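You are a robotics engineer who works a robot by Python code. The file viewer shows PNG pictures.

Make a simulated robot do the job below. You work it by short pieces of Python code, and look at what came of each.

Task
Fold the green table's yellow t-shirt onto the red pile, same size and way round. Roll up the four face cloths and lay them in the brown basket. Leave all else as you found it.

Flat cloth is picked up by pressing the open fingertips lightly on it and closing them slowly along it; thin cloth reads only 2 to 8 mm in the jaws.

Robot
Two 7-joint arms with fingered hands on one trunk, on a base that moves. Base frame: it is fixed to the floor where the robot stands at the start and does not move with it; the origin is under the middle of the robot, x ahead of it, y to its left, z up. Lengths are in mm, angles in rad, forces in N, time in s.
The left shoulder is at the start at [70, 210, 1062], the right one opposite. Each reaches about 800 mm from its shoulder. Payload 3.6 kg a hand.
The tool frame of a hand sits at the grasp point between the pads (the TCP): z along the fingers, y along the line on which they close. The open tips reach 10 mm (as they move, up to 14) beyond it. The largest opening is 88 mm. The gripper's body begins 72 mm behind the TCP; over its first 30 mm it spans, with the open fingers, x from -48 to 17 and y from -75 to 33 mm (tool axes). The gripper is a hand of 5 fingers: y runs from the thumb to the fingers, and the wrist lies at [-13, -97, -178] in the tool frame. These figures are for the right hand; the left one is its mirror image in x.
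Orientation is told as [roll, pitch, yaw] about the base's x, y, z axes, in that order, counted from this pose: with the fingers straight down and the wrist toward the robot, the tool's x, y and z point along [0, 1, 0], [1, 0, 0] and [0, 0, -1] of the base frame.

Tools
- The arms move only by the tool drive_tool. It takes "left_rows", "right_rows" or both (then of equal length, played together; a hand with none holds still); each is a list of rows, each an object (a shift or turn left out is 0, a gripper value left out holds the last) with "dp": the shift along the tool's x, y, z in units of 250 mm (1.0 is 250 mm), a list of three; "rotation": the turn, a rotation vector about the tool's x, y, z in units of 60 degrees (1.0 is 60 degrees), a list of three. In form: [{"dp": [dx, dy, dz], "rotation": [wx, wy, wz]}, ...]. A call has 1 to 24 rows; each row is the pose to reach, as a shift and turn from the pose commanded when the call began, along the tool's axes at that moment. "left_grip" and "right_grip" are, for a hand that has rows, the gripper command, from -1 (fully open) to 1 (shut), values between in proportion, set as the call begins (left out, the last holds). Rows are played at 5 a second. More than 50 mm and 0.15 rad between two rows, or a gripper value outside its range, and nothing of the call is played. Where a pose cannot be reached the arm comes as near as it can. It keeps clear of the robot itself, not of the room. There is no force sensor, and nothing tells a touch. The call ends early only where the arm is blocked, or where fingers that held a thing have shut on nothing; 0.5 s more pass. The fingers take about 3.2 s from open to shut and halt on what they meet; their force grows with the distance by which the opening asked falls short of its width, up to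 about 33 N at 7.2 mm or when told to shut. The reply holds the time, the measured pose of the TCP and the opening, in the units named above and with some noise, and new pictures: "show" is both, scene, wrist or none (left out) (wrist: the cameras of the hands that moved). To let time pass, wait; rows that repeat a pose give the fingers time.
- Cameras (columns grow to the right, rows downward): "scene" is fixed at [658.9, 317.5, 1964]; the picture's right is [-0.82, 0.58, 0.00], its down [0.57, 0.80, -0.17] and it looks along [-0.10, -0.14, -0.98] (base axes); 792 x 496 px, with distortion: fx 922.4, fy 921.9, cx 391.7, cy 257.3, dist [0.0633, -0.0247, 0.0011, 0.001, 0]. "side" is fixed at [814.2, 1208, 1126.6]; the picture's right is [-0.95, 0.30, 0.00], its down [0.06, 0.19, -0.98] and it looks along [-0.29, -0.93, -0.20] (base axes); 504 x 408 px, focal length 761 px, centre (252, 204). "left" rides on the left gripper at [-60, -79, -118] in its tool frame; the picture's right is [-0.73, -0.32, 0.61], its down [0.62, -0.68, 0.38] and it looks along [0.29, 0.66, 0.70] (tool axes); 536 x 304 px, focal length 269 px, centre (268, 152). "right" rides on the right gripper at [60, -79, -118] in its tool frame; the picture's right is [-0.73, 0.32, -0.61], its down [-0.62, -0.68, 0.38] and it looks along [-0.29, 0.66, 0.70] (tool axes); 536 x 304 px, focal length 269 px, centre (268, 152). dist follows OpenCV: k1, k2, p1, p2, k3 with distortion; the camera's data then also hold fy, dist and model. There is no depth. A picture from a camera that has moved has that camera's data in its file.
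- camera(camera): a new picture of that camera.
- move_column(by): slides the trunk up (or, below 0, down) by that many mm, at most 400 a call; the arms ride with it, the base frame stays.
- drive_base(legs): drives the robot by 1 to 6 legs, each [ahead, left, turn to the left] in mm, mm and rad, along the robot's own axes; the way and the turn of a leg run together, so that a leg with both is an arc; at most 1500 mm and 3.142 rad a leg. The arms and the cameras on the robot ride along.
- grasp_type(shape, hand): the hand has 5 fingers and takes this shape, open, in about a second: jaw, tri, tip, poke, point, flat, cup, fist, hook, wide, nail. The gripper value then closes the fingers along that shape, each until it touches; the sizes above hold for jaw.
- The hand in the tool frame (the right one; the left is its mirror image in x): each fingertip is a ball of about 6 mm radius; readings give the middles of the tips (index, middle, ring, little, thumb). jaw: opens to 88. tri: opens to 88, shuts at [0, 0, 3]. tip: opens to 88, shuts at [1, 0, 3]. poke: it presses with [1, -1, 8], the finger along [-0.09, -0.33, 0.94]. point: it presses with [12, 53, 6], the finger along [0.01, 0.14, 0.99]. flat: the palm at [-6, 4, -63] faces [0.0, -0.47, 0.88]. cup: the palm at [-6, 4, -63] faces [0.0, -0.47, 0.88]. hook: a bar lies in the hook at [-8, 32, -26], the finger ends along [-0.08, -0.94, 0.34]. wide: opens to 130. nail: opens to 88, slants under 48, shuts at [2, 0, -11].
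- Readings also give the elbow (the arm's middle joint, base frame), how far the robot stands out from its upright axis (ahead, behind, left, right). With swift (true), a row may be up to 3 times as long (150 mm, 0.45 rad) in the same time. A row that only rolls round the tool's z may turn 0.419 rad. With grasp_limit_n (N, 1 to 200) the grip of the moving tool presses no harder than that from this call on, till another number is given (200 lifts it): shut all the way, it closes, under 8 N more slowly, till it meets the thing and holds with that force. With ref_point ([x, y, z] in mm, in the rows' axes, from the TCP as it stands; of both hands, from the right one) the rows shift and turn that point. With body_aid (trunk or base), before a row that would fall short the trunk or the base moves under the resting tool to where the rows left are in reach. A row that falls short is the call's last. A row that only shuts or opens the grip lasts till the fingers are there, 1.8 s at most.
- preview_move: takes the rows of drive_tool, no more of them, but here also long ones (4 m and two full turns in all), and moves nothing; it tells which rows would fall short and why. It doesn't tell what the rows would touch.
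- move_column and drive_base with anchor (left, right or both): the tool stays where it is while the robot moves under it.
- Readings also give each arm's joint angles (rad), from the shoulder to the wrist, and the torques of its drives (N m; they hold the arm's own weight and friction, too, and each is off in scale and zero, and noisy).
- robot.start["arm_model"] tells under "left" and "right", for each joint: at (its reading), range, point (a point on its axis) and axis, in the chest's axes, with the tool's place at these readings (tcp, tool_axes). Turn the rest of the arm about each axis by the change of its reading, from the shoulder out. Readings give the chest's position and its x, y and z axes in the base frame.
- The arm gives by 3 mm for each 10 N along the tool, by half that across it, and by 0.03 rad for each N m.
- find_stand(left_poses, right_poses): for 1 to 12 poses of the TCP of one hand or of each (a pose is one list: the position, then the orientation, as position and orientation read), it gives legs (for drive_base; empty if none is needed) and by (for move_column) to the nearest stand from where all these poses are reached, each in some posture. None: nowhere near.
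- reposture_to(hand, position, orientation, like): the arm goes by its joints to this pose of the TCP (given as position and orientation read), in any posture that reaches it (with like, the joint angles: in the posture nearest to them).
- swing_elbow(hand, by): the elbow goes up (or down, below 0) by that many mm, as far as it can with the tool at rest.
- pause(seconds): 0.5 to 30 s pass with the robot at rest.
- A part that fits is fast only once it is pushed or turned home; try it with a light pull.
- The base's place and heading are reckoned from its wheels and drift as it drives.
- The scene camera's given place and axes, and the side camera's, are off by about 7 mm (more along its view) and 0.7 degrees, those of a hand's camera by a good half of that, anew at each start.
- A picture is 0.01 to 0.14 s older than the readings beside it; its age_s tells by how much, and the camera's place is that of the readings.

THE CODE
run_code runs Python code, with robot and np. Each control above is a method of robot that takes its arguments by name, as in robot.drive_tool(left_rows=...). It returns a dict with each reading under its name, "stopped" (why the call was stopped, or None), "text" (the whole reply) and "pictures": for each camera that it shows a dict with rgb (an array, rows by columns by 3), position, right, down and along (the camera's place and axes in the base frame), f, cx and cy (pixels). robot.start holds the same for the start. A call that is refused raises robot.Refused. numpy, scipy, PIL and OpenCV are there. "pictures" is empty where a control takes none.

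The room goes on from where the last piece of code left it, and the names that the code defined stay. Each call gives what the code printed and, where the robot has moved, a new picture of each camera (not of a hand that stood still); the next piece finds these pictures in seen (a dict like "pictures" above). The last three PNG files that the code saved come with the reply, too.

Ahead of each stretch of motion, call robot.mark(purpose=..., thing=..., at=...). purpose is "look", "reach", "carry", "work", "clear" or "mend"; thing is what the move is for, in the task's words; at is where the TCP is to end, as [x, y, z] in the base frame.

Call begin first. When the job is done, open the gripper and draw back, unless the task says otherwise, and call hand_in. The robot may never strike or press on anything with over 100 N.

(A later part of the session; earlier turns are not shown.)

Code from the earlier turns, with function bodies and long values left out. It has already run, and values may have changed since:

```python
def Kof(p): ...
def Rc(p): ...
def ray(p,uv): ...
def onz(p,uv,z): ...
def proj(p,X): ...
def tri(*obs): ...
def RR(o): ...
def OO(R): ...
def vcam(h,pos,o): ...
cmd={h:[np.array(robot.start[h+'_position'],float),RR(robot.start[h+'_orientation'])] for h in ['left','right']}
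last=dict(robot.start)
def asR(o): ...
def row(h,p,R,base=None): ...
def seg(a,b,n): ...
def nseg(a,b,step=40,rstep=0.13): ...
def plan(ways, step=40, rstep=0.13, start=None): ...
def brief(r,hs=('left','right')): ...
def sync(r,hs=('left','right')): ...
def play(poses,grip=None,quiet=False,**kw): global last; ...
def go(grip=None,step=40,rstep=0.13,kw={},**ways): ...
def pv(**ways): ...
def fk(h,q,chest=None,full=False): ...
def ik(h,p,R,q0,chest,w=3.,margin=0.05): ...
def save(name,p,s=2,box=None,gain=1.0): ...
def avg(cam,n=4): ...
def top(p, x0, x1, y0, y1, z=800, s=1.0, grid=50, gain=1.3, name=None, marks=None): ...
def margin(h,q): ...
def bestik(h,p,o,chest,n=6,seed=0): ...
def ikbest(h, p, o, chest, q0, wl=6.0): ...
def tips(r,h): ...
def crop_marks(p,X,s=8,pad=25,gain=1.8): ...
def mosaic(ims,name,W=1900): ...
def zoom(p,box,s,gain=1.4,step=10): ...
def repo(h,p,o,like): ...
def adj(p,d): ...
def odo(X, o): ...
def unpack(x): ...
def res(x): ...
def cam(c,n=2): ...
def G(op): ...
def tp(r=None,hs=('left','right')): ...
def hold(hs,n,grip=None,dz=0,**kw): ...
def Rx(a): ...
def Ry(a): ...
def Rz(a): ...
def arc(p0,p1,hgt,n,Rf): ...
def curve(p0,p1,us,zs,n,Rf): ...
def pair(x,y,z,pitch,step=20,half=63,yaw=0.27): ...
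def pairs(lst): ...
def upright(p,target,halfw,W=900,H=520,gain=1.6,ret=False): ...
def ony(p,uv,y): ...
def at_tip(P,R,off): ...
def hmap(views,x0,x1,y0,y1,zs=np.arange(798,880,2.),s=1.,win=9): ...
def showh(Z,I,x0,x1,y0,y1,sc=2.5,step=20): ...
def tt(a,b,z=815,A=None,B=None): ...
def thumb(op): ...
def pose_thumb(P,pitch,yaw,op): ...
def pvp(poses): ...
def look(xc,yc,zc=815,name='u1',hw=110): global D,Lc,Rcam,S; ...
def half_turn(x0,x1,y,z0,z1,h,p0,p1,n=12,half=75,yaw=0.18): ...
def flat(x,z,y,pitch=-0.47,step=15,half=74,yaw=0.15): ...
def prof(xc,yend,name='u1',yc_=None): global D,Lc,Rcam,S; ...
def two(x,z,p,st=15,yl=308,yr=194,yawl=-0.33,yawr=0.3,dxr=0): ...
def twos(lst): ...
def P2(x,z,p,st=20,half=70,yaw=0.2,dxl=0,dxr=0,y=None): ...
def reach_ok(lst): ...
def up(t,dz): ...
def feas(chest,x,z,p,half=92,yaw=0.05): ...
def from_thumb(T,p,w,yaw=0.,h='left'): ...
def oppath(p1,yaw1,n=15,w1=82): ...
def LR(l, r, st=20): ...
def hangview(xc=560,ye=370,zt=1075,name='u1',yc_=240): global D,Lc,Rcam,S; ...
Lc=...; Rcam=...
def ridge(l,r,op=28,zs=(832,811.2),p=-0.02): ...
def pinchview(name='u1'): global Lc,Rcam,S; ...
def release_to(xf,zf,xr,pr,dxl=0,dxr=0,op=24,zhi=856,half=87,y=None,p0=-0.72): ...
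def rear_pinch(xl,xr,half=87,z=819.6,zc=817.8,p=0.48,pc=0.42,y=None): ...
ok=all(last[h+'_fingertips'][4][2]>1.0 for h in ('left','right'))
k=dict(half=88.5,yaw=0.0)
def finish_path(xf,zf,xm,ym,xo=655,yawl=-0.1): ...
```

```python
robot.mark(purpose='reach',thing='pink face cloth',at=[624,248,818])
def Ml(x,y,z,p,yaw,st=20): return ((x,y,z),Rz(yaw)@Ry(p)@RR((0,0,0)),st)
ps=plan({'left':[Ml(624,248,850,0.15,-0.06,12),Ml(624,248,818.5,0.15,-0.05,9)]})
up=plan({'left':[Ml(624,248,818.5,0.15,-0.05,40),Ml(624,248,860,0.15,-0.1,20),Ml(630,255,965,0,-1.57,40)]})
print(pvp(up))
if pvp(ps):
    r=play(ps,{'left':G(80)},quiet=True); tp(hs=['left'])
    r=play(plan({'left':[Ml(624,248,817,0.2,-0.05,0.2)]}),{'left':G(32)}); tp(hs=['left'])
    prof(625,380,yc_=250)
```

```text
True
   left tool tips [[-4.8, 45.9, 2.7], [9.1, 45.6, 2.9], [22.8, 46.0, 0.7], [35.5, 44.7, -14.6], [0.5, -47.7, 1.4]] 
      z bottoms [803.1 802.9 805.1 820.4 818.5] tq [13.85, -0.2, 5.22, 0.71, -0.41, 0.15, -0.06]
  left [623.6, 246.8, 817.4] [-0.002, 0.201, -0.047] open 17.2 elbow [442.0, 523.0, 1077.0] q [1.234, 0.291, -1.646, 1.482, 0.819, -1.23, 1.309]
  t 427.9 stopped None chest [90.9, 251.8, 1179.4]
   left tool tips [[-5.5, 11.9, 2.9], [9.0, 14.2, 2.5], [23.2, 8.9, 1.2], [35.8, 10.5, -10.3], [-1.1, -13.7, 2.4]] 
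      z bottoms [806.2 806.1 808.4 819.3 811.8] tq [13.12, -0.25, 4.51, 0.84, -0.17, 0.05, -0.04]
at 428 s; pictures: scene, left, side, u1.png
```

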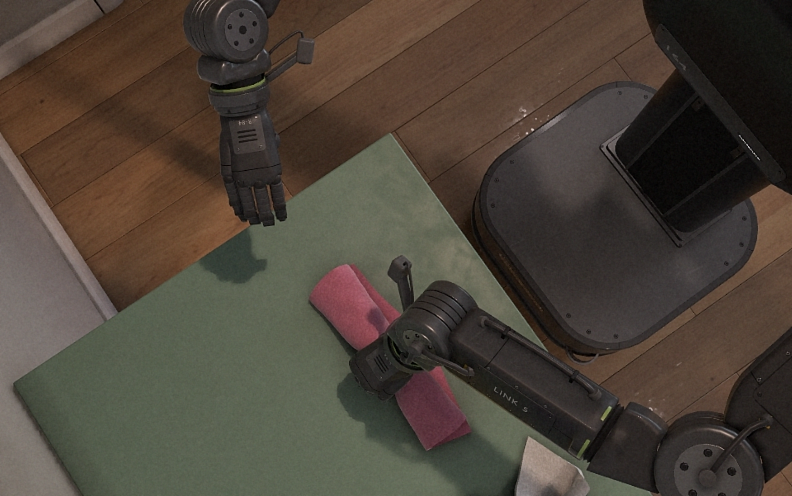

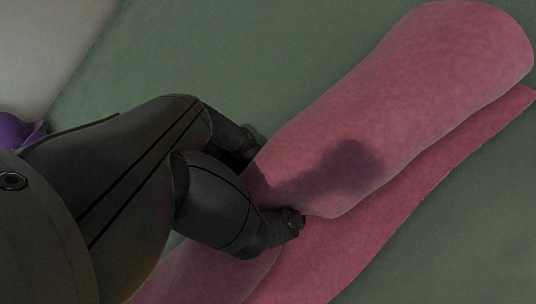

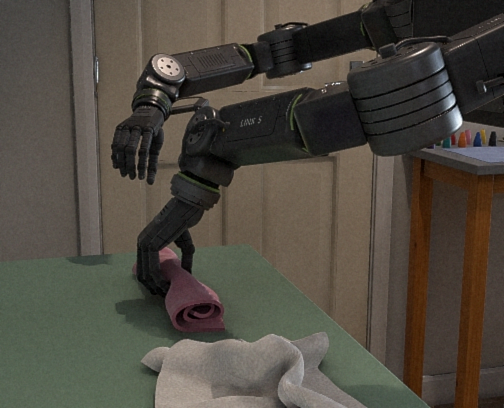

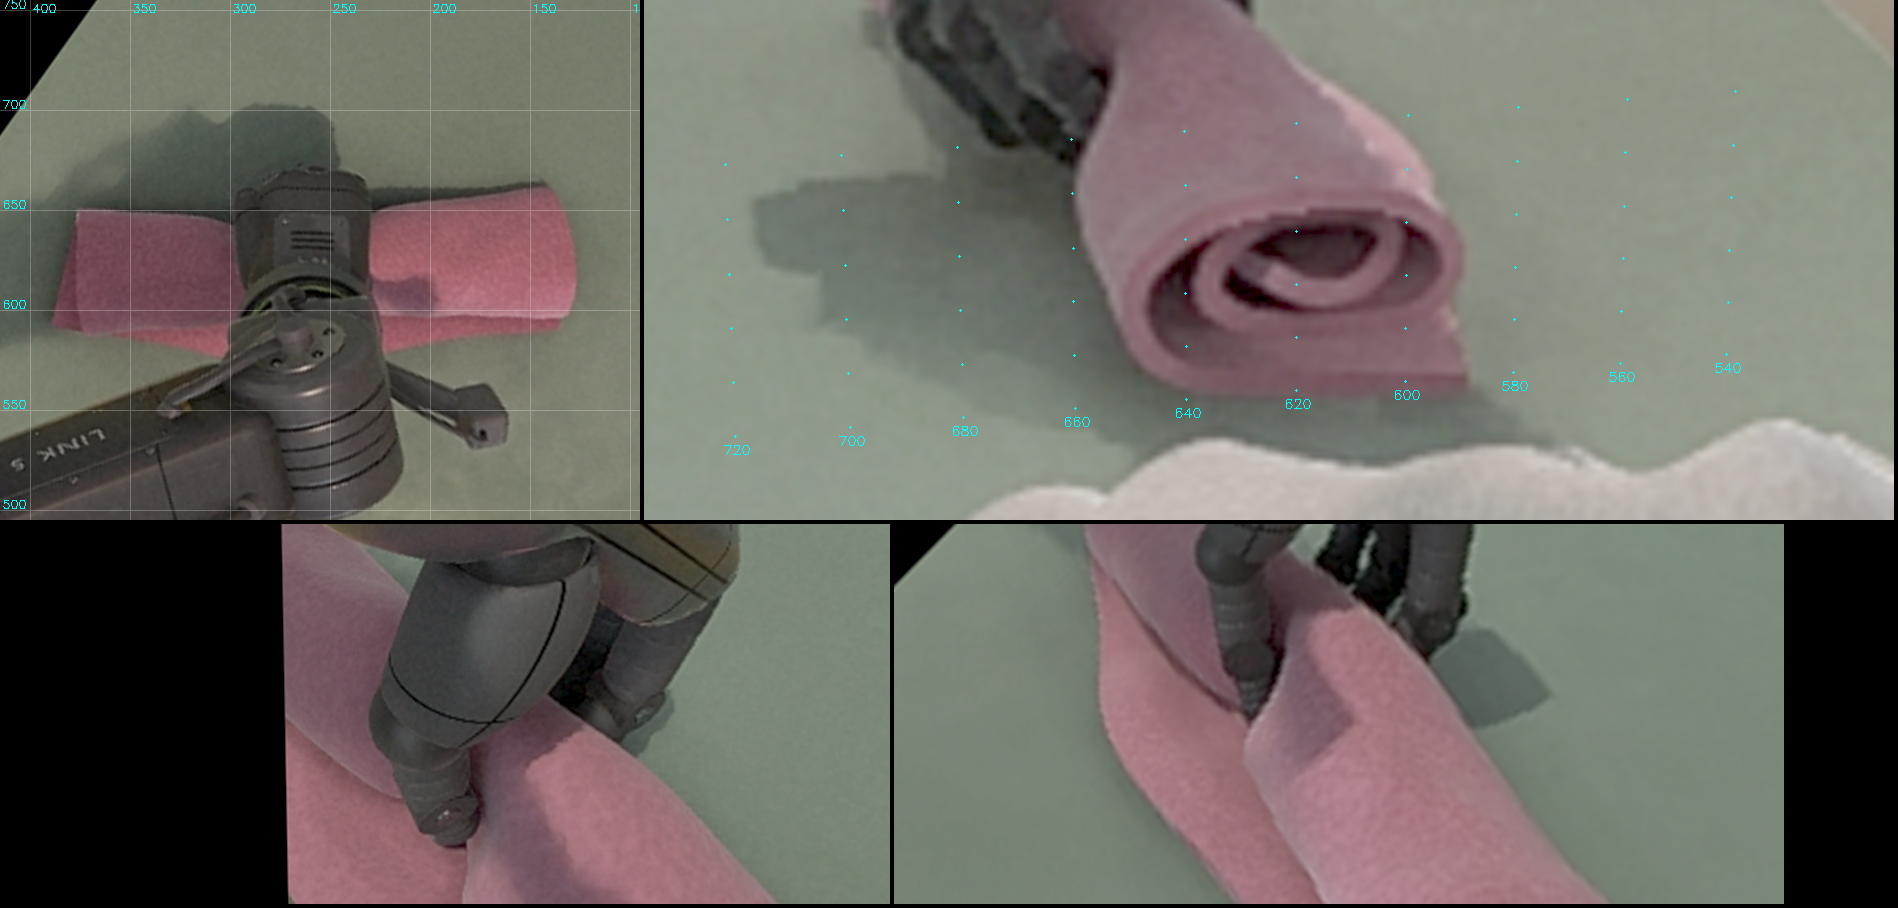

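```python
robot.mark(purpose='carry',thing='pink face cloth',at=[871,1145,830])
r=play(plan({'left':[Ml(626,248,838,0.1,-0.08,8),Ml(628,250,880,0.0,-0.2,14)]})); tp(hs=['left'])
S=cam('scene');D=cam('side',3);Rcam=cam('right',2);Lc=cam('left',2)
mosaic([top(S,520,740,90,410,860,2),upright(D,(630,330,850),110,1200,600,gain=1.9),upright(Rcam,(628,200,860),130,890,480,gain=1.9),upright(Lc,(628,190,870),110,890,480,gain=1.9)],'u1')
```

```text
left [628.0, 250.1, 880.4] [0.004, 0.003, -0.197] open 12.1 elbow [442.0, 556.0, 1106.0] q [1.326, 0.403, -1.649, 1.726, 0.691, -1.215, 1.309]
  t 430.8 stopped None chest [90.9, 252.0, 1179.5]
   left tool tips [[-5.1, 10.9, 3.1], [9.3, 11.6, 3.4], [23.9, 4.8, 0.1], [35.7, 6.2, -9.5], [0.1, -14.0, 2.6]] 
      z bottoms [871.2 871.  874.4 884.  871.8] tq [13.62, 0.63, 5.41, 0.95, -0.47, 0.13, -0.07]
at 431 s; pictures: scene, left, side, u1.png
```

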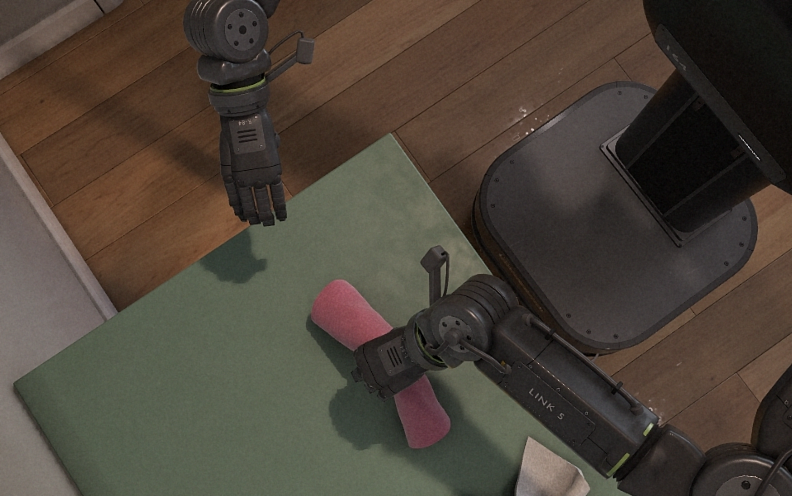

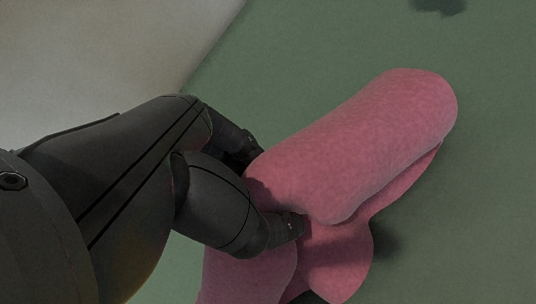

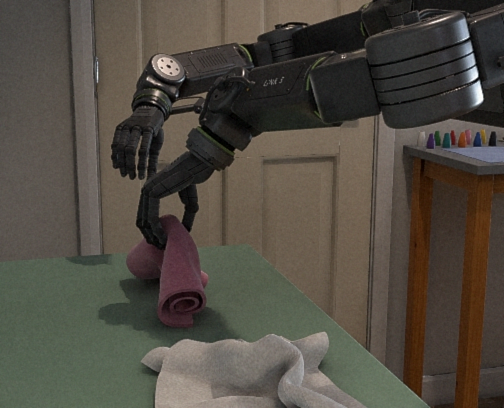

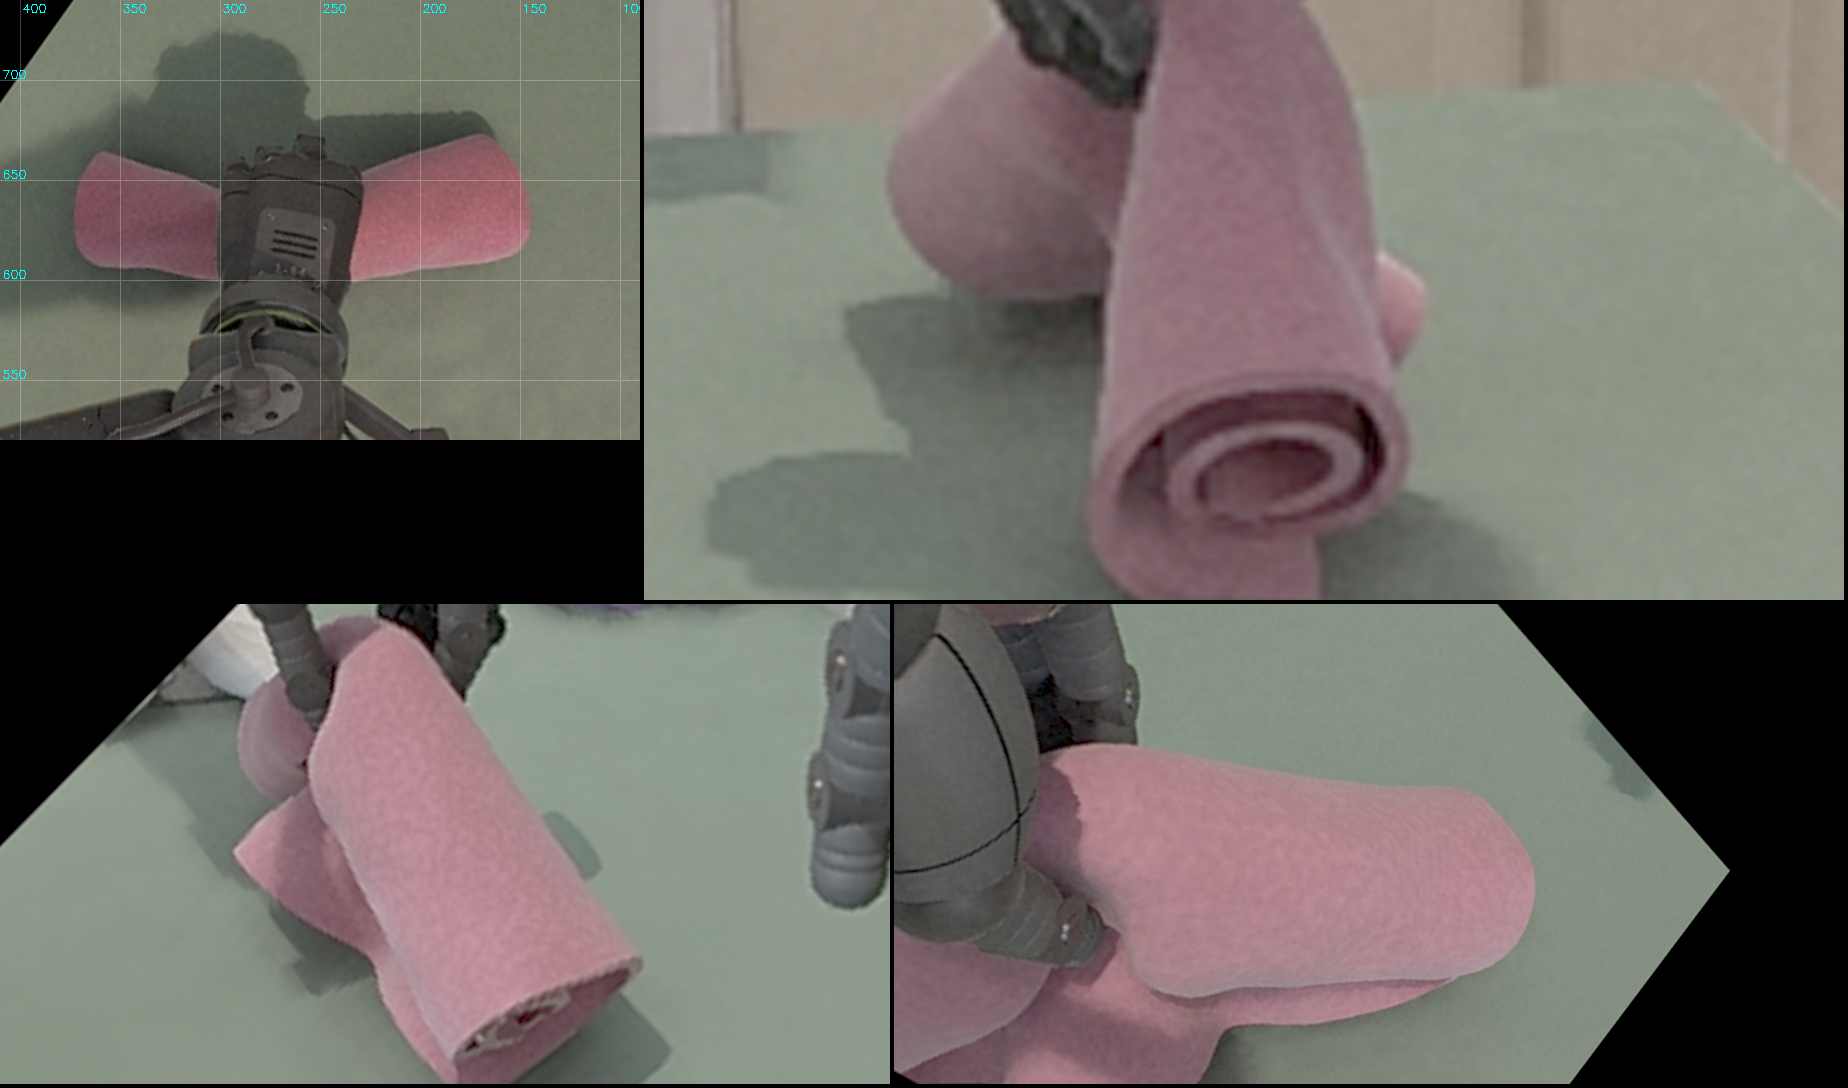

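```python
robot.mark(purpose='mend',thing='pink face cloth',at=[632,248,820])
r=play(plan({'left':[Ml(630,249,845,0.05,-0.08,10),Ml(634,248,820,0.05,-0.05,8)]}))
def rollposes(c,ang,z,p,half=68,dy=0.21):
    # c: centre (x,y); ang: yaw of the pair (0 = roll along y); returns left,right poses
    Z=Rz(ang); out=[]
    for s in (1,-1):
        out.append((np.array([c[0],c[1],z])+Z@np.array([0,s*half,0]),Z@Ry(p)@RR((0,0,-s*dy))))
    return out
qL=np.array([1.45,0.45,-1.8,1.5,0.8,-1.1,1.1])
for (xb,yb,th) in ((300,1200,0),(330,1250,-0.2),(330,1300,-0.35),(360,1380,-0.5),(380,1450,-0.65)):
    for cz in (1178,1100):
        s='%d %d %.2f z%d:'%(xb,yb,th,cz)
        for yr in (1145,1305):
            c=Rz(-th)[:2,:2]@(np.array([871,yr])-[xb,yb])
            for h,(P,R) in zip(('left','right'),rollposes(c,-np.pi/2-th,825,0.0)):
                q,e=ikbest(h,P,R,np.array([2,0,cz]),qL,wl=2.)
                s+=' %s[%s]'%(h[0],('q4 %.1f q5 %.1f q6 %.2f q7 %.1f'%tuple(q[3:])) if e<1.5 else '--')
        print(s)
```

```text
left [634.1, 247.6, 820.4] [0.005, 0.051, -0.049] open 11.3 elbow [439.0, 530.0, 1072.0] q [1.213, 0.312, -1.662, 1.55, 0.625, -1.223, 1.408]
  t 433.1 stopped None chest [90.8, 251.7, 1179.5]
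300 1200 0.00 z1178: l[--] r[q4 1.4 q5 1.7 q6 -1.33 q7 2.7] l[--] r[--]
300 1200 0.00 z1100: l[--] r[q4 1.5 q5 1.9 q6 -1.33 q7 2.7] l[--] r[--]
330 1250 -0.20 z1178: l[q4 0.5 q5 2.0 q6 -1.14 q7 -1.4] r[q4 1.4 q5 1.6 q6 -1.33 q7 2.7] l[q4 0.9 q5 2.1 q6 -1.13 q7 -1.5] r[--]
330 1250 -0.20 z1100: l[q4 0.8 q5 2.1 q6 -1.14 q7 -1.2] r[q4 1.5 q5 1.8 q6 -1.31 q7 2.7] l[q4 1.1 q5 2.2 q6 -1.16 q7 -1.3] r[--]
330 1300 -0.35 z1178: l[q4 0.7 q5 1.9 q6 -1.06 q7 -1.2] r[q4 1.3 q5 1.5 q6 -1.34 q7 2.6] l[q4 1.1 q5 2.0 q6 -1.05 q7 -1.3] r[--]
330 1300 -0.35 z1100: l[q4 0.9 q5 2.0 q6 -1.08 q7 -1.1] r[q4 1.5 q5 1.7 q6 -1.32 q7 2.5] l[q4 1.2 q5 2.1 q6 -1.09 q7 -1.2] r[--]
360 1380 -0.50 z1178: l[q4 0.9 q5 1.8 q6 -0.95 q7 -1.0] r[q4 1.4 q5 1.4 q6 -1.30 q7 2.5] l[q4 1.4 q5 1.8 q6 -0.93 q7 -1.0] r[--]
360 1380 -0.50 z1100: l[q4 1.1 q5 1.8 q6 -0.99 q7 -0.8] r[q4 1.6 q5 1.6 q6 -1.28 q7 2.5] l[q4 1.5 q5 1.9 q6 -0.98 q7 -0.9] r[--]
380 1450 -0.65 z1178: l[q4 0.9 q5 1.7 q6 -0.90 q7 -0.8] r[q4 1.4 q5 1.3 q6 -1.28 q7 2.4] l[q4 1.5 q5 1.7 q6 -0.85 q7 -0.8] r[--]
380 1450 -0.65 z1100: l[q4 1.1 q5 1.8 q6 -0.94 q7 -0.7] r[q4 1.5 q5 1.5 q6 -1.26 q7 2.3] l[q4 1.6 q5 1.8 q6 -0.91 q7 -0.7] r[--]
at 433 s; pictures: scene, left, side
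```

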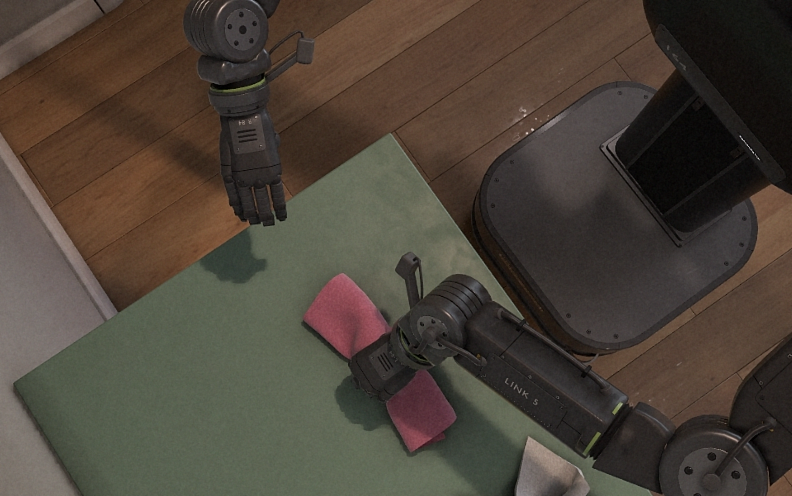

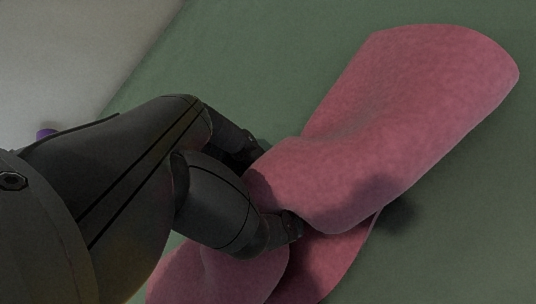

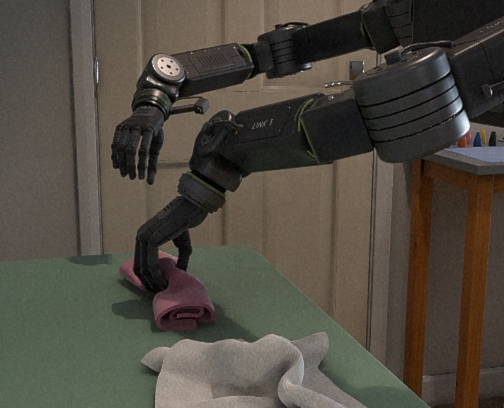

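```python
print(last['stands out'])
res=[]
for th in (-0.2,-0.4,-0.6,-0.8):
  for xb in (300,350,400):
    for dy in (100,180,260,340,420):
      for cz in (1178,):
        c=Rz(-th)[:2,:2]@(np.array([858-xb,-dy]))
        o=[]
        for h,(P,R) in zip(('left','right'),rollposes(c,-np.pi/2-th,825,0.1)):
            q,e=ikbest(h,P,R,np.array([2,0,cz]),qL,wl=2.); o.append((q,e))
        if max(x[1] for x in o)<1.5:
            res.append((th,xb,dy,o[0][0][3],o[1][0][3],o[0][0][5],o[1][0][5],o[1][0][6],o[1][0][1]))
for x in res: print('th %.1f xb %d dy %d  q4 %.1f %.1f  q6 %.2f %.2f  rq7 %.1f rq2 %.2f'%x)
```

```text
[590.0, 270.0, 340.0, 550.0]
th -0.2 xb 350 dy 100  q4 0.8 1.6  q6 -1.05 -1.27  rq7 2.8 rq2 -0.14
th -0.2 xb 400 dy 100  q4 1.2 1.8  q6 -0.97 -1.41  rq7 3.0 rq2 -0.03
th -0.2 xb 400 dy 180  q4 0.9 1.9  q6 -0.99 -1.26  rq7 3.0 rq2 0.11
th -0.4 xb 300 dy 100  q4 0.8 1.1  q6 -1.08 -1.37  rq7 2.5 rq2 -0.37
th -0.4 xb 350 dy 100  q4 1.2 1.4  q6 -0.98 -1.33  rq7 2.7 rq2 -0.32
th -0.4 xb 350 dy 180  q4 0.9 1.5  q6 -1.00 -1.26  rq7 2.7 rq2 -0.12
th -0.4 xb 400 dy 100  q4 1.5 1.6  q6 -0.91 -1.31  rq7 2.9 rq2 -0.30
th -0.4 xb 400 dy 180  q4 1.2 1.8  q6 -0.92 -1.25  rq7 2.8 rq2 -0.10
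th -0.4 xb 400 dy 260  q4 0.9 1.8  q6 -0.96 -1.25  rq7 2.7 rq2 0.15
th -0.6 xb 300 dy 180  q4 0.9 1.0  q6 -1.02 -1.37  rq7 2.2 rq2 -0.39
th -0.6 xb 300 dy 260  q4 0.2 1.1  q6 -1.12 -1.29  rq7 2.2 rq2 -0.22
th -0.6 xb 350 dy 180  q4 1.2 1.3  q6 -0.93 -1.32  rq7 2.5 rq2 -0.31
th -0.6 xb 350 dy 260  q4 0.9 1.4  q6 -0.97 -1.26  rq7 2.4 rq2 -0.13
th -0.6 xb 400 dy 180  q4 1.5 1.6  q6 -0.87 -1.30  rq7 2.7 rq2 -0.27
th -0.6 xb 400 dy 260  q4 1.2 1.6  q6 -0.90 -1.24  rq7 2.6 rq2 -0.07
th -0.6 xb 400 dy 340  q4 0.7 1.6  q6 -0.95 -1.22  rq7 2.4 rq2 0.14
th -0.8 xb 350 dy 260  q4 1.2 1.1  q6 -0.90 -1.32  rq7 2.2 rq2 -0.34
th -0.8 xb 350 dy 340  q4 0.8 1.1  q6 -0.95 -1.25  rq7 2.0 rq2 -0.19
th -0.8 xb 400 dy 180  q4 1.7 1.4  q6 -0.81 -1.41  rq7 2.5 rq2 -0.40
th -0.8 xb 400 dy 260  q4 1.4 1.4  q6 -0.84 -1.28  rq7 2.4 rq2 -0.25
th -0.8 xb 400 dy 340  q4 1.1 1.4  q6 -0.88 -1.23  rq7 2.2 rq2 -0.08
th -0.8 xb 400 dy 420  q4 0.5 1.3  q6 -0.96 -1.19  rq7 2.0 rq2 0.07
at 433 s; pictures: none, as the robot has not moved
```

```python
robot.mark(purpose='mend',thing='pink face cloth',at=[640,255,880])
r=play(plan({'left':[Ml(634,248,824,0.08,-0.05,0.7)]}),{'left':G(78)},quiet=True)
W={'left':[Ml(636,250,868,0.1,-0.08,15),Ml(636,322,884,0.15,-0.2,25)],'right':[((625,50,920),RR((0,-0.2,0.9)),20),Ml(636,184,884,0.15,0.2,35)]}
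ps=plan(W,rstep=0.14)
if pvp(ps):
    r=play(ps,{'left':G(80),'right':G(80)}); prof(635,375,yc_=250)
    mosaic([top(Lc,560,720,100,400,818,3,gain=1.8),top(Rcam,560,720,100,400,818,3,gain=1.8)],'u2')
```

```text
left [635.4, 322.6, 883.9] [0.002, 0.147, -0.201] open 80.7 elbow [429.0, 602.0, 1130.0] q [1.401, 0.562, -1.674, 1.712, 0.946, -1.145, 1.108]
  right [635.5, 184.0, 884.7] [-0.007, 0.15, 0.199] open 80.3 elbow [423.0, -94.0, 1105.0] q [1.295, 0.552, -1.529, 1.703, 0.894, -1.23, 1.04]
  t 437.0 stopped None chest [91.2, 252.7, 1178.8]
at 437 s; pictures: scene, right, left, side, u1.png, u2.png
```

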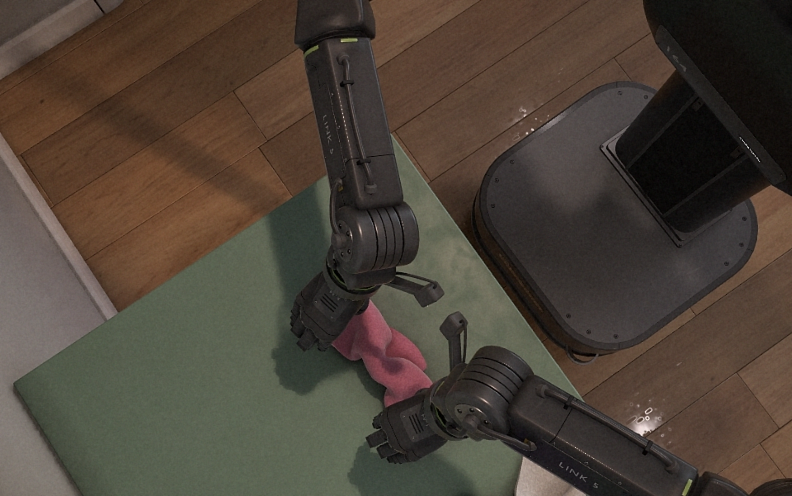

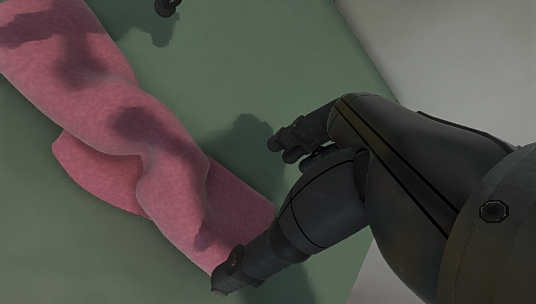

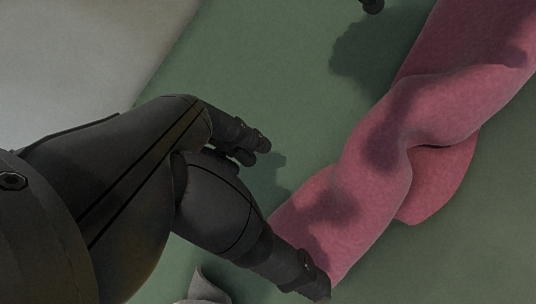

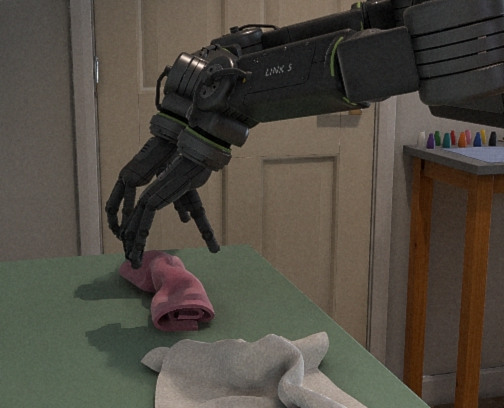

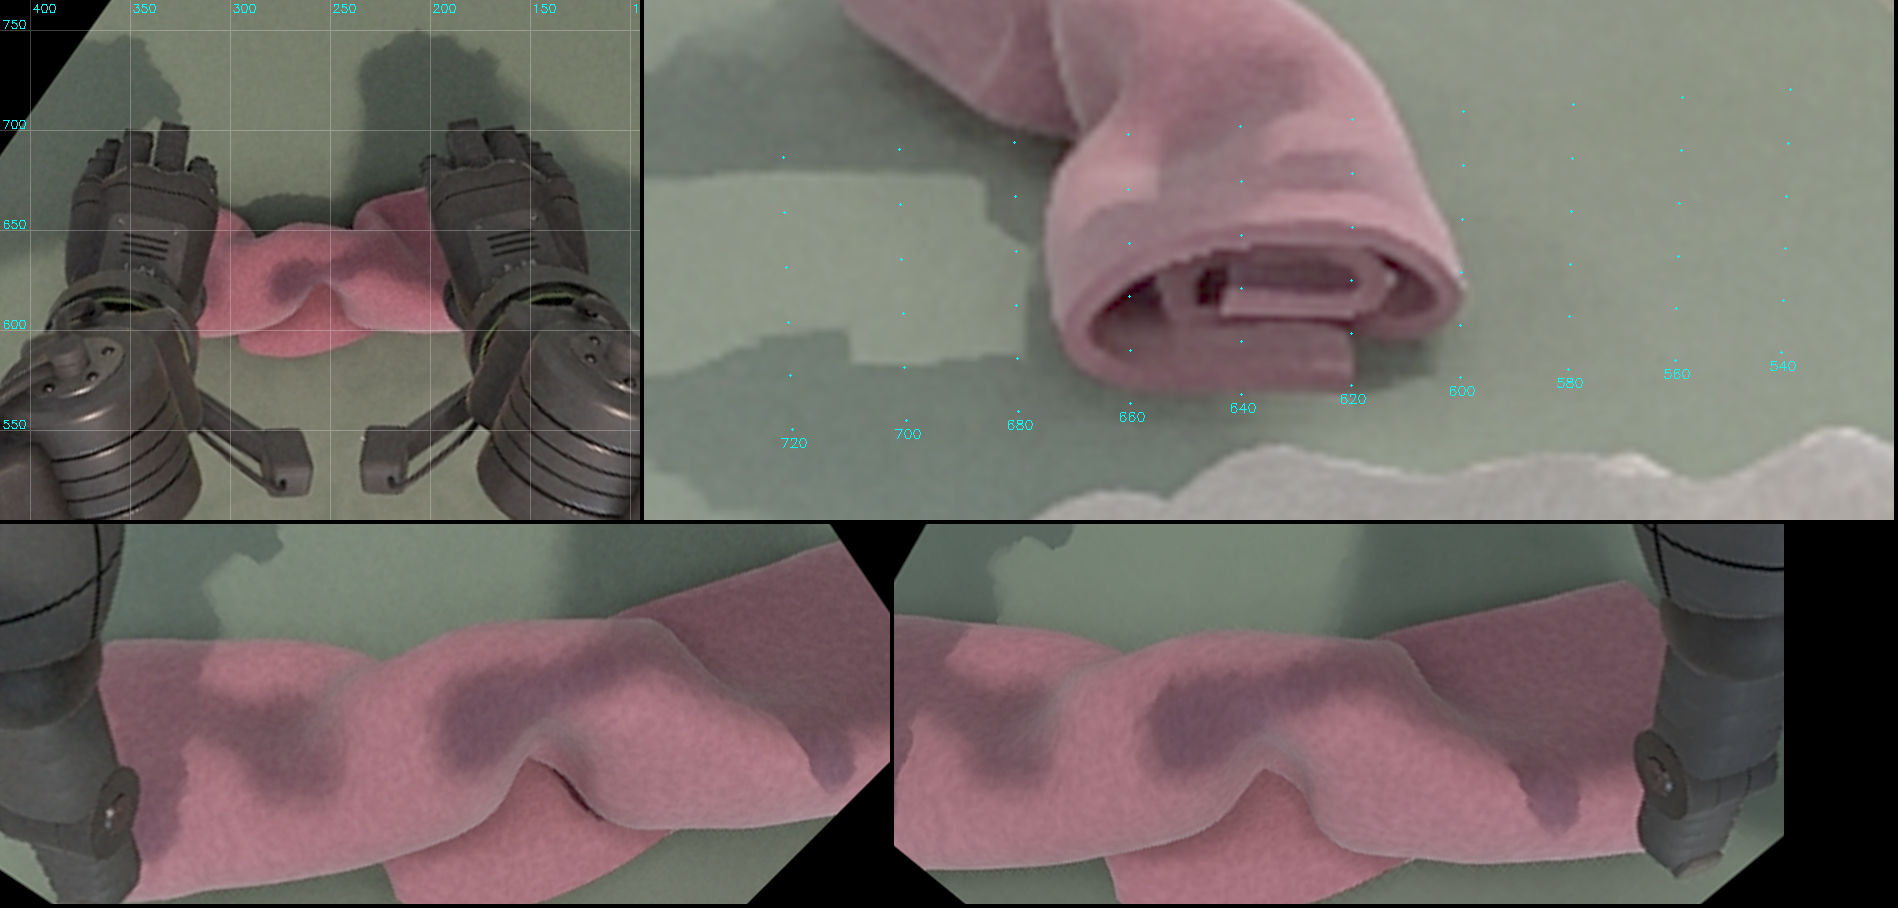

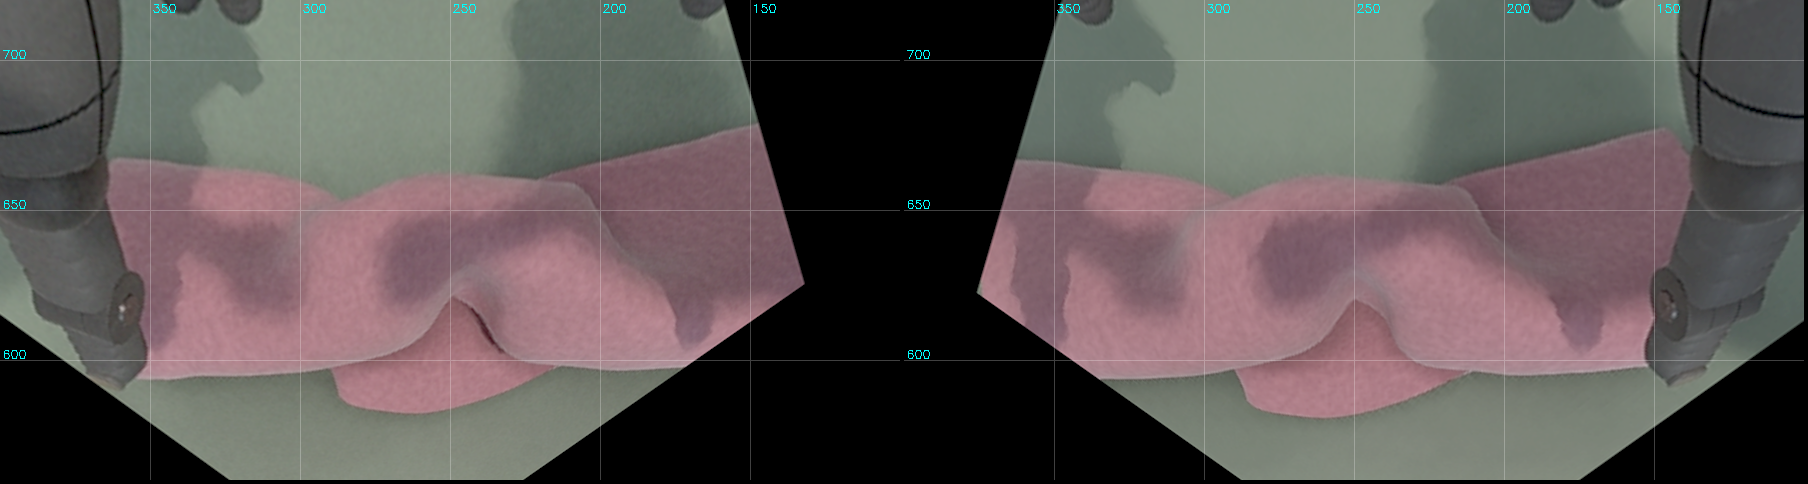

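```python
robot.mark(purpose='mend',thing='pink face cloth',at=[632,250,816])
k=dict(half=69,yaw=0.18,dxl=-1.5,dxr=1.5,y=250)
ps=plan(twos([P2(632,845,0.08,14,**k),P2(632,815.5,0.07,9,**k)]))
if pvp(ps):
    r=play(ps,{'left':G(86),'right':G(86)},quiet=True); tp()
    r=play(plan(twos([P2(632,814.5,0.1,0.11,**k)])),{'left':G(38),'right':G(38)}); tp()
    prof(635,375,yc_=250)
```

```text
left tool tips [[-5.1, 47.8, 1.7], [10.5, 48.9, 2.6], [23.0, 49.1, 0.2], [36.1, 45.0, -14.5], [-0.2, -48.6, 2.5]] 
      z bottoms [804.7 803.6 805.9 820.7 810.4] tq [14.23, 0.32, 5.6, 0.47, -0.31, 0.12, -0.05]
   right tool tips [[4.7, 47.5, 3.6], [-10.9, 49.1, 2.5], [-24.0, 49.4, 0.0], [-36.2, 46.8, -15.8], [1.0, -49.4, 0.5]] 
      z bottoms [803.4 804.3 806.7 822.5 813.5] tq [12.53, 0.96, 5.72, 2.11, -0.33, 0.19, -0.02]
  left [630.0, 318.7, 815.1] [-0.018, 0.092, -0.185] open 16.4 elbow [422.0, 596.0, 1091.0] q [1.265, 0.541, -1.726, 1.663, 0.733, -1.028, 1.23]
  right [633.5, 181.4, 815.3] [0.014, 0.094, 0.185] open 19.9 elbow [410.0, -94.0, 1069.0] q [1.166, 0.552, -1.587, 1.651, 0.702, -1.079, 1.131]
  t 442.0 stopped None chest [91.1, 253.1, 1178.7]
   left tool tips [[-4.7, 12.1, 2.9], [9.6, 12.4, 3.3], [24.3, 7.5, -0.3], [36.3, 8.9, -10.0], [-1.2, -15.7, 2.1]] 
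      z bottoms [805.2 804.5 808.3 817.6 808.5] tq [13.34, 0.82, 4.7, 0.77, -0.21, 0.08, -0.06]
   right tool tips [[4.7, 17.3, 2.9], [-8.8, 16.3, 3.8], [-24.0, 11.8, 0.0], [-36.3, 12.5, -9.8], [0.6, -14.6, 1.9]] 
      z bottoms [804.9 803.9 807.9 817.4 808.8] tq [11.64, 1.32, 4.81, 2.07, -0.32, 0.12, 0.02]
at 442 s; pictures: scene, right, left, side, u1.png
```

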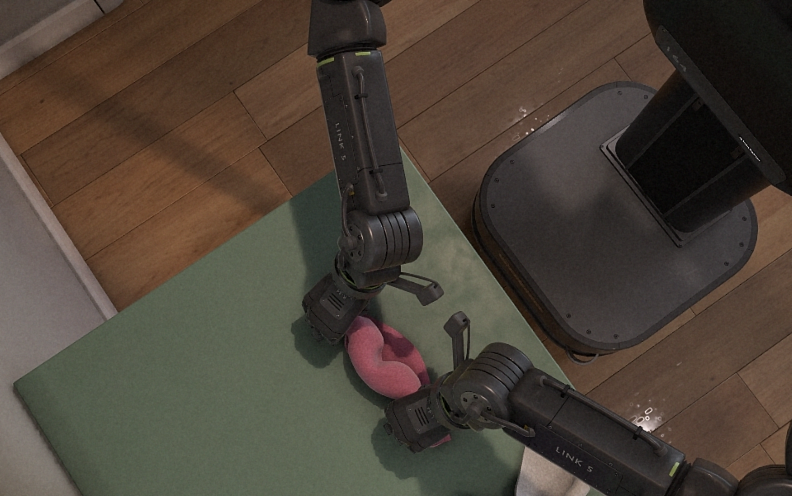

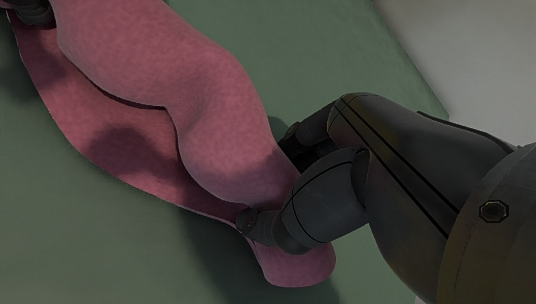

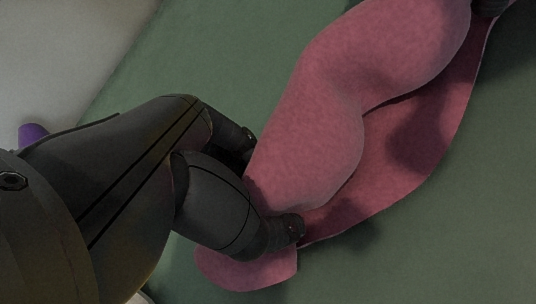

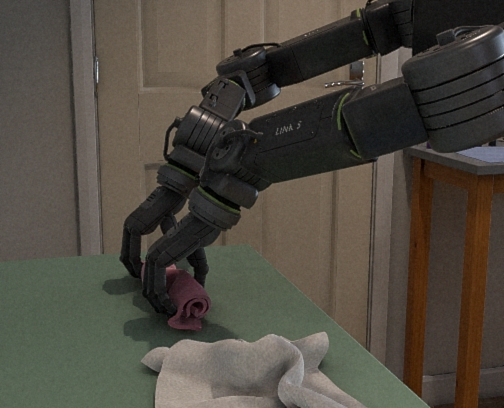

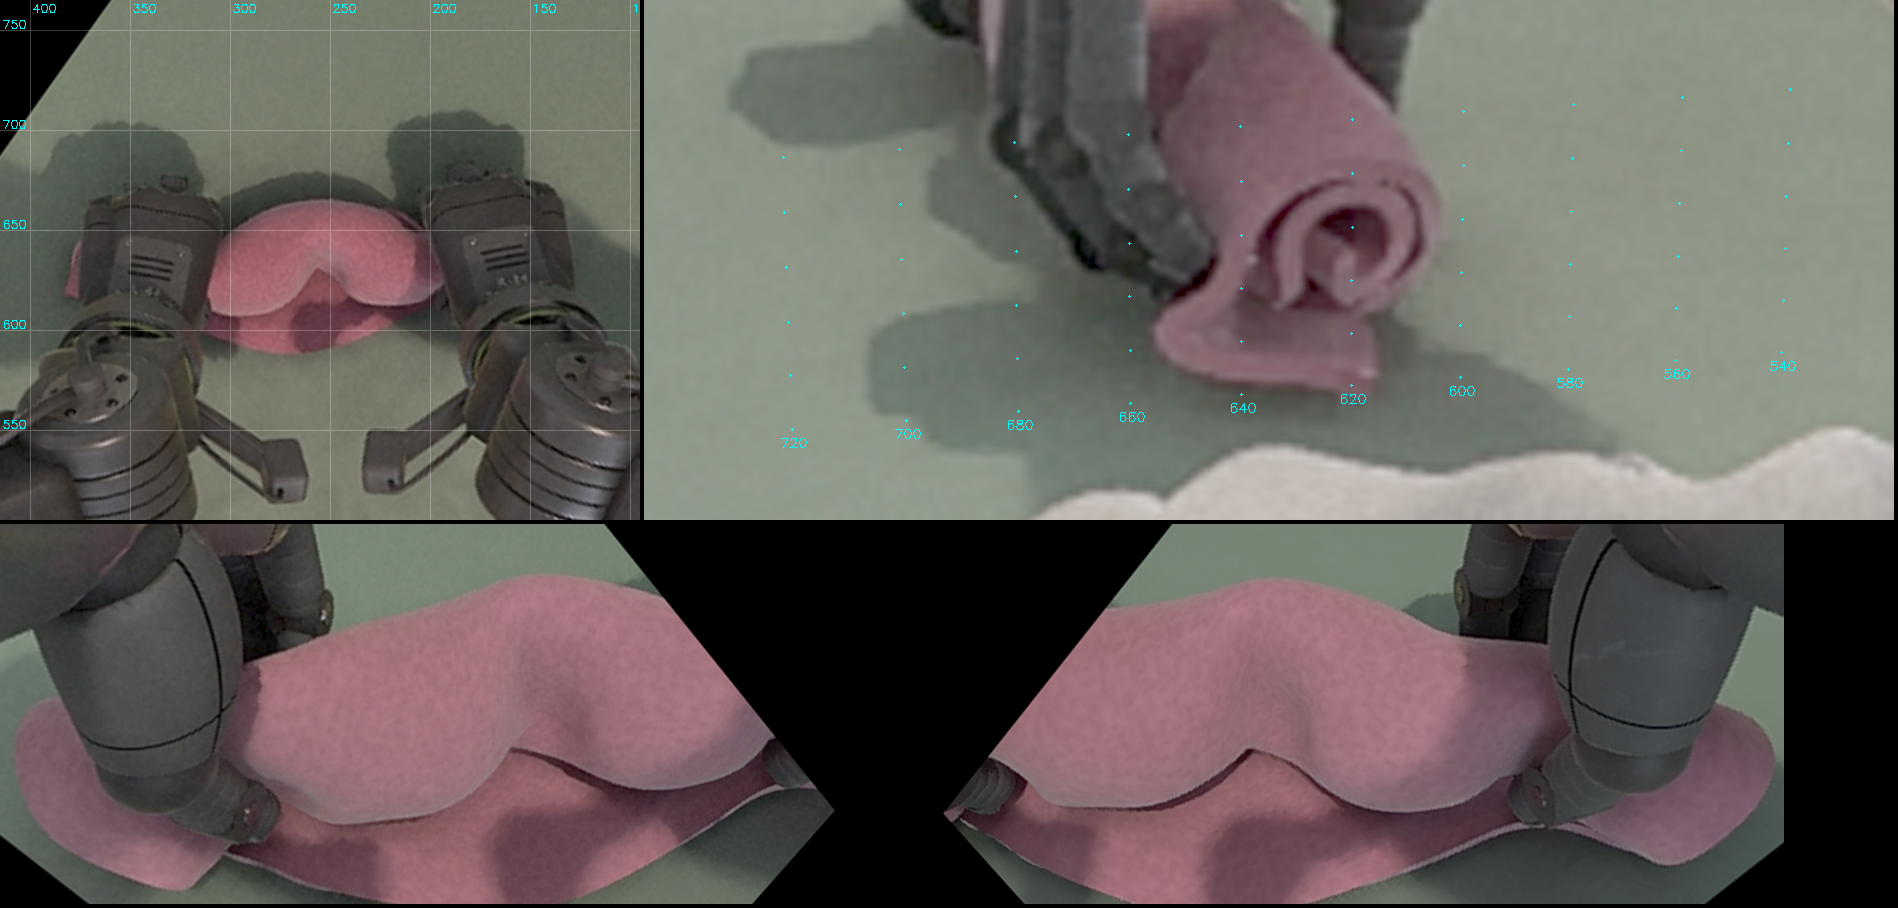

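```python
print(cmd); brief(last); tp()
prof(630,365)
```

```text
{'left': [array([630.5, 319. , 814.5]), array([[ 0.2,  1. , -0.1],
       [ 1. , -0.2, -0. ],
       [-0. , -0.1, -1. ]])], 'right': [array([633.5, 181. , 814.5]), array([[-0.2,  1. , -0.1],
       [ 1. ,  0.2, -0. ],
       [ 0. , -0.1, -1. ]])]}
  left [630.0, 318.7, 815.1] [-0.018, 0.092, -0.185] open 16.4 elbow [422.0, 596.0, 1091.0] q [1.265, 0.541, -1.726, 1.663, 0.733, -1.028, 1.23]
  right [633.5, 181.4, 815.3] [0.014, 0.094, 0.185] open 19.9 elbow [410.0, -94.0, 1069.0] q [1.166, 0.552, -1.587, 1.651, 0.702, -1.079, 1.131]
  t 442.0 stopped None chest [91.1, 253.1, 1178.7]
   left tool tips [[-4.7, 12.1, 2.9], [9.6, 12.4, 3.3], [24.3, 7.5, -0.3], [36.3, 8.9, -10.0], [-1.2, -15.7, 2.1]] 
      z bottoms [805.2 804.5 808.3 817.6 808.5] tq [13.34, 0.82, 4.7, 0.77, -0.21, 0.08, -0.06]
   right tool tips [[4.7, 17.3, 2.9], [-8.8, 16.3, 3.8], [-24.0, 11.8, 0.0], [-36.3, 12.5, -9.8], [0.6, -14.6, 1.9]] 
      z bottoms [804.9 803.9 807.9 817.4 808.8] tq [11.64, 1.32, 4.81, 2.07, -0.32, 0.12, 0.02]
at 442 s; pictures: u1.png
```

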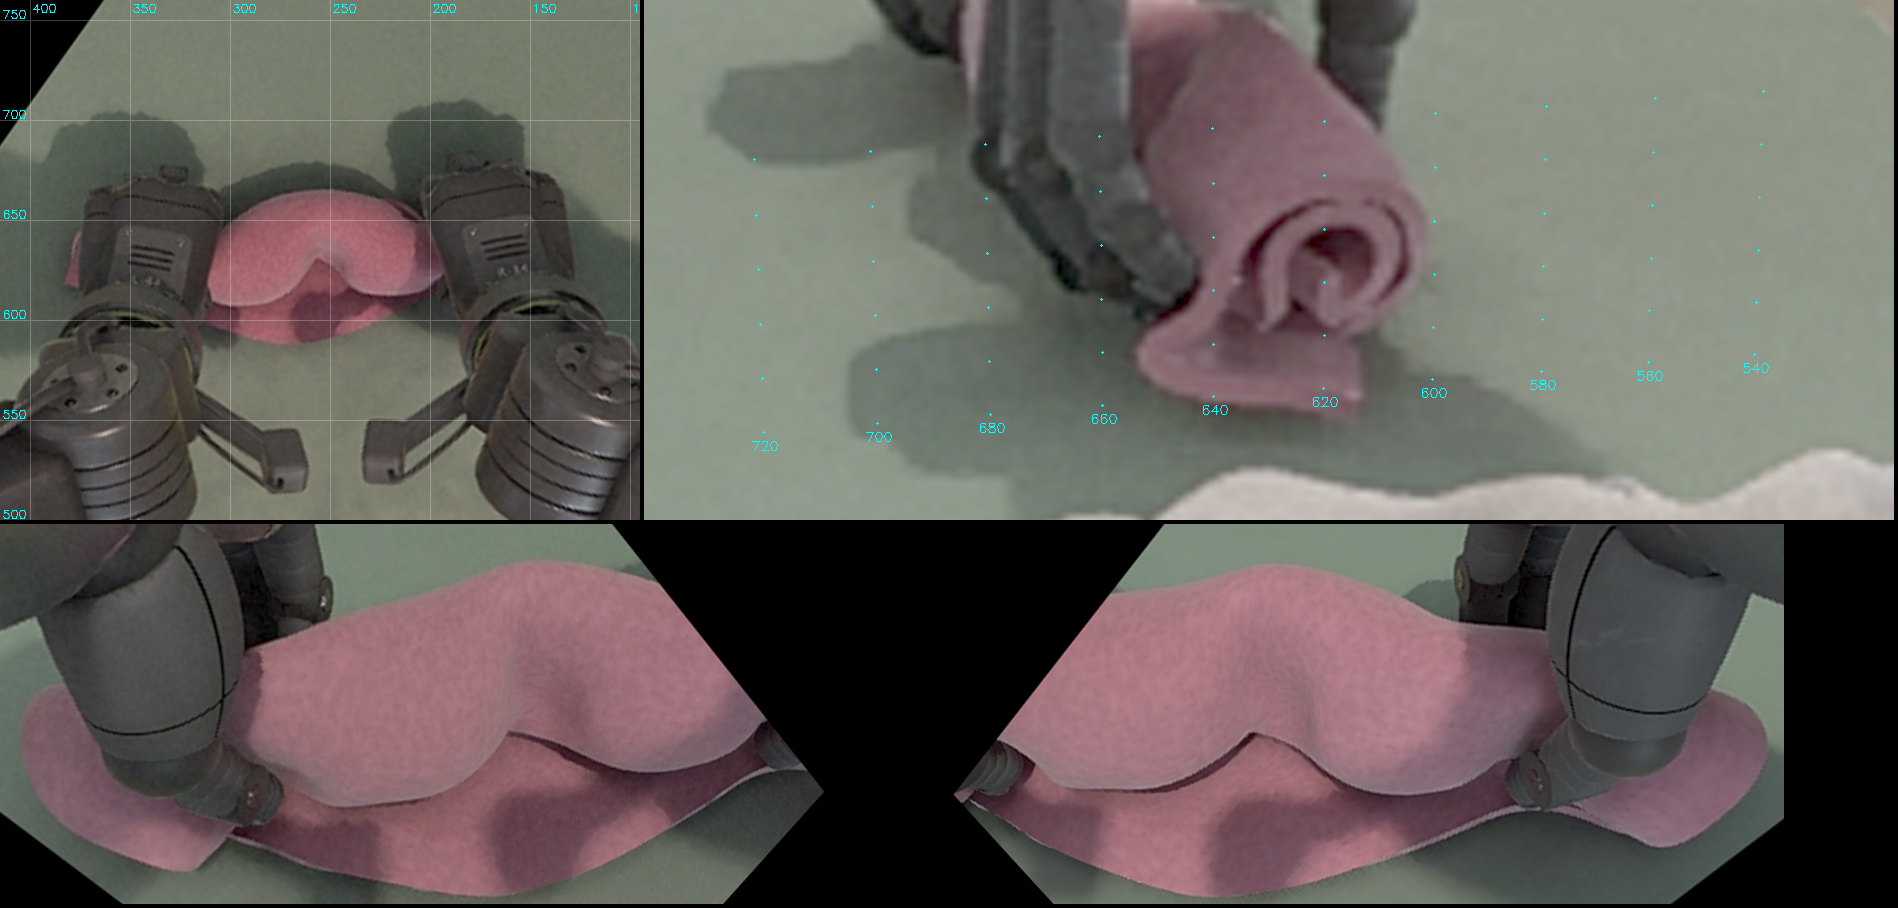

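```python
robot.mark(purpose='carry',thing='pink face cloth (rolled)',at=[630,250,960])
ps=plan(twos([P2(632,822,0.1,6,half=76,yaw=0.12,dxl=-1,dxr=1),P2(632,838,0.1,8,half=82,yaw=0.05,dxl=0,dxr=0)]))
if pvp(ps): r=play(ps); tp()
prof(630,375)
```

```text
left [631.9, 331.7, 837.9] [-0.009, 0.098, -0.049] open 15.6 elbow [421.0, 602.0, 1099.0] q [1.29, 0.564, -1.689, 1.71, 0.745, -1.152, 1.33]
  right [631.6, 168.5, 838.9] [0.003, 0.094, 0.052] open 19.1 elbow [410.0, -101.0, 1077.0] q [1.185, 0.578, -1.55, 1.719, 0.695, -1.211, 1.243]
  t 443.5 stopped None chest [91.2, 253.2, 1178.7]
   left tool tips [[-4.7, 12.1, 2.9], [9.6, 12.4, 3.3], [23.4, 7.3, 0.9], [35.7, 6.7, -10.1], [-1.2, -17.4, 3.0]] 
      z bottoms [827.9 827.3 830.1 841.  830.6] tq [14.13, 0.96, 5.32, 0.23, -0.42, -0.12, -0.07]
   right tool tips [[5.4, 16.3, 3.2], [-8.7, 14.2, 3.8], [-24.0, 11.8, 0.0], [-36.6, 10.9, -9.3], [0.0, -15.5, 2.2]] 
      z bottoms [828.2 827.8 831.7 841.  832.2] tq [12.93, 1.74, 5.49, 1.52, -0.38, -0.15, -0.02]
at 443 s; pictures: scene, right, left, side, u1.png
```

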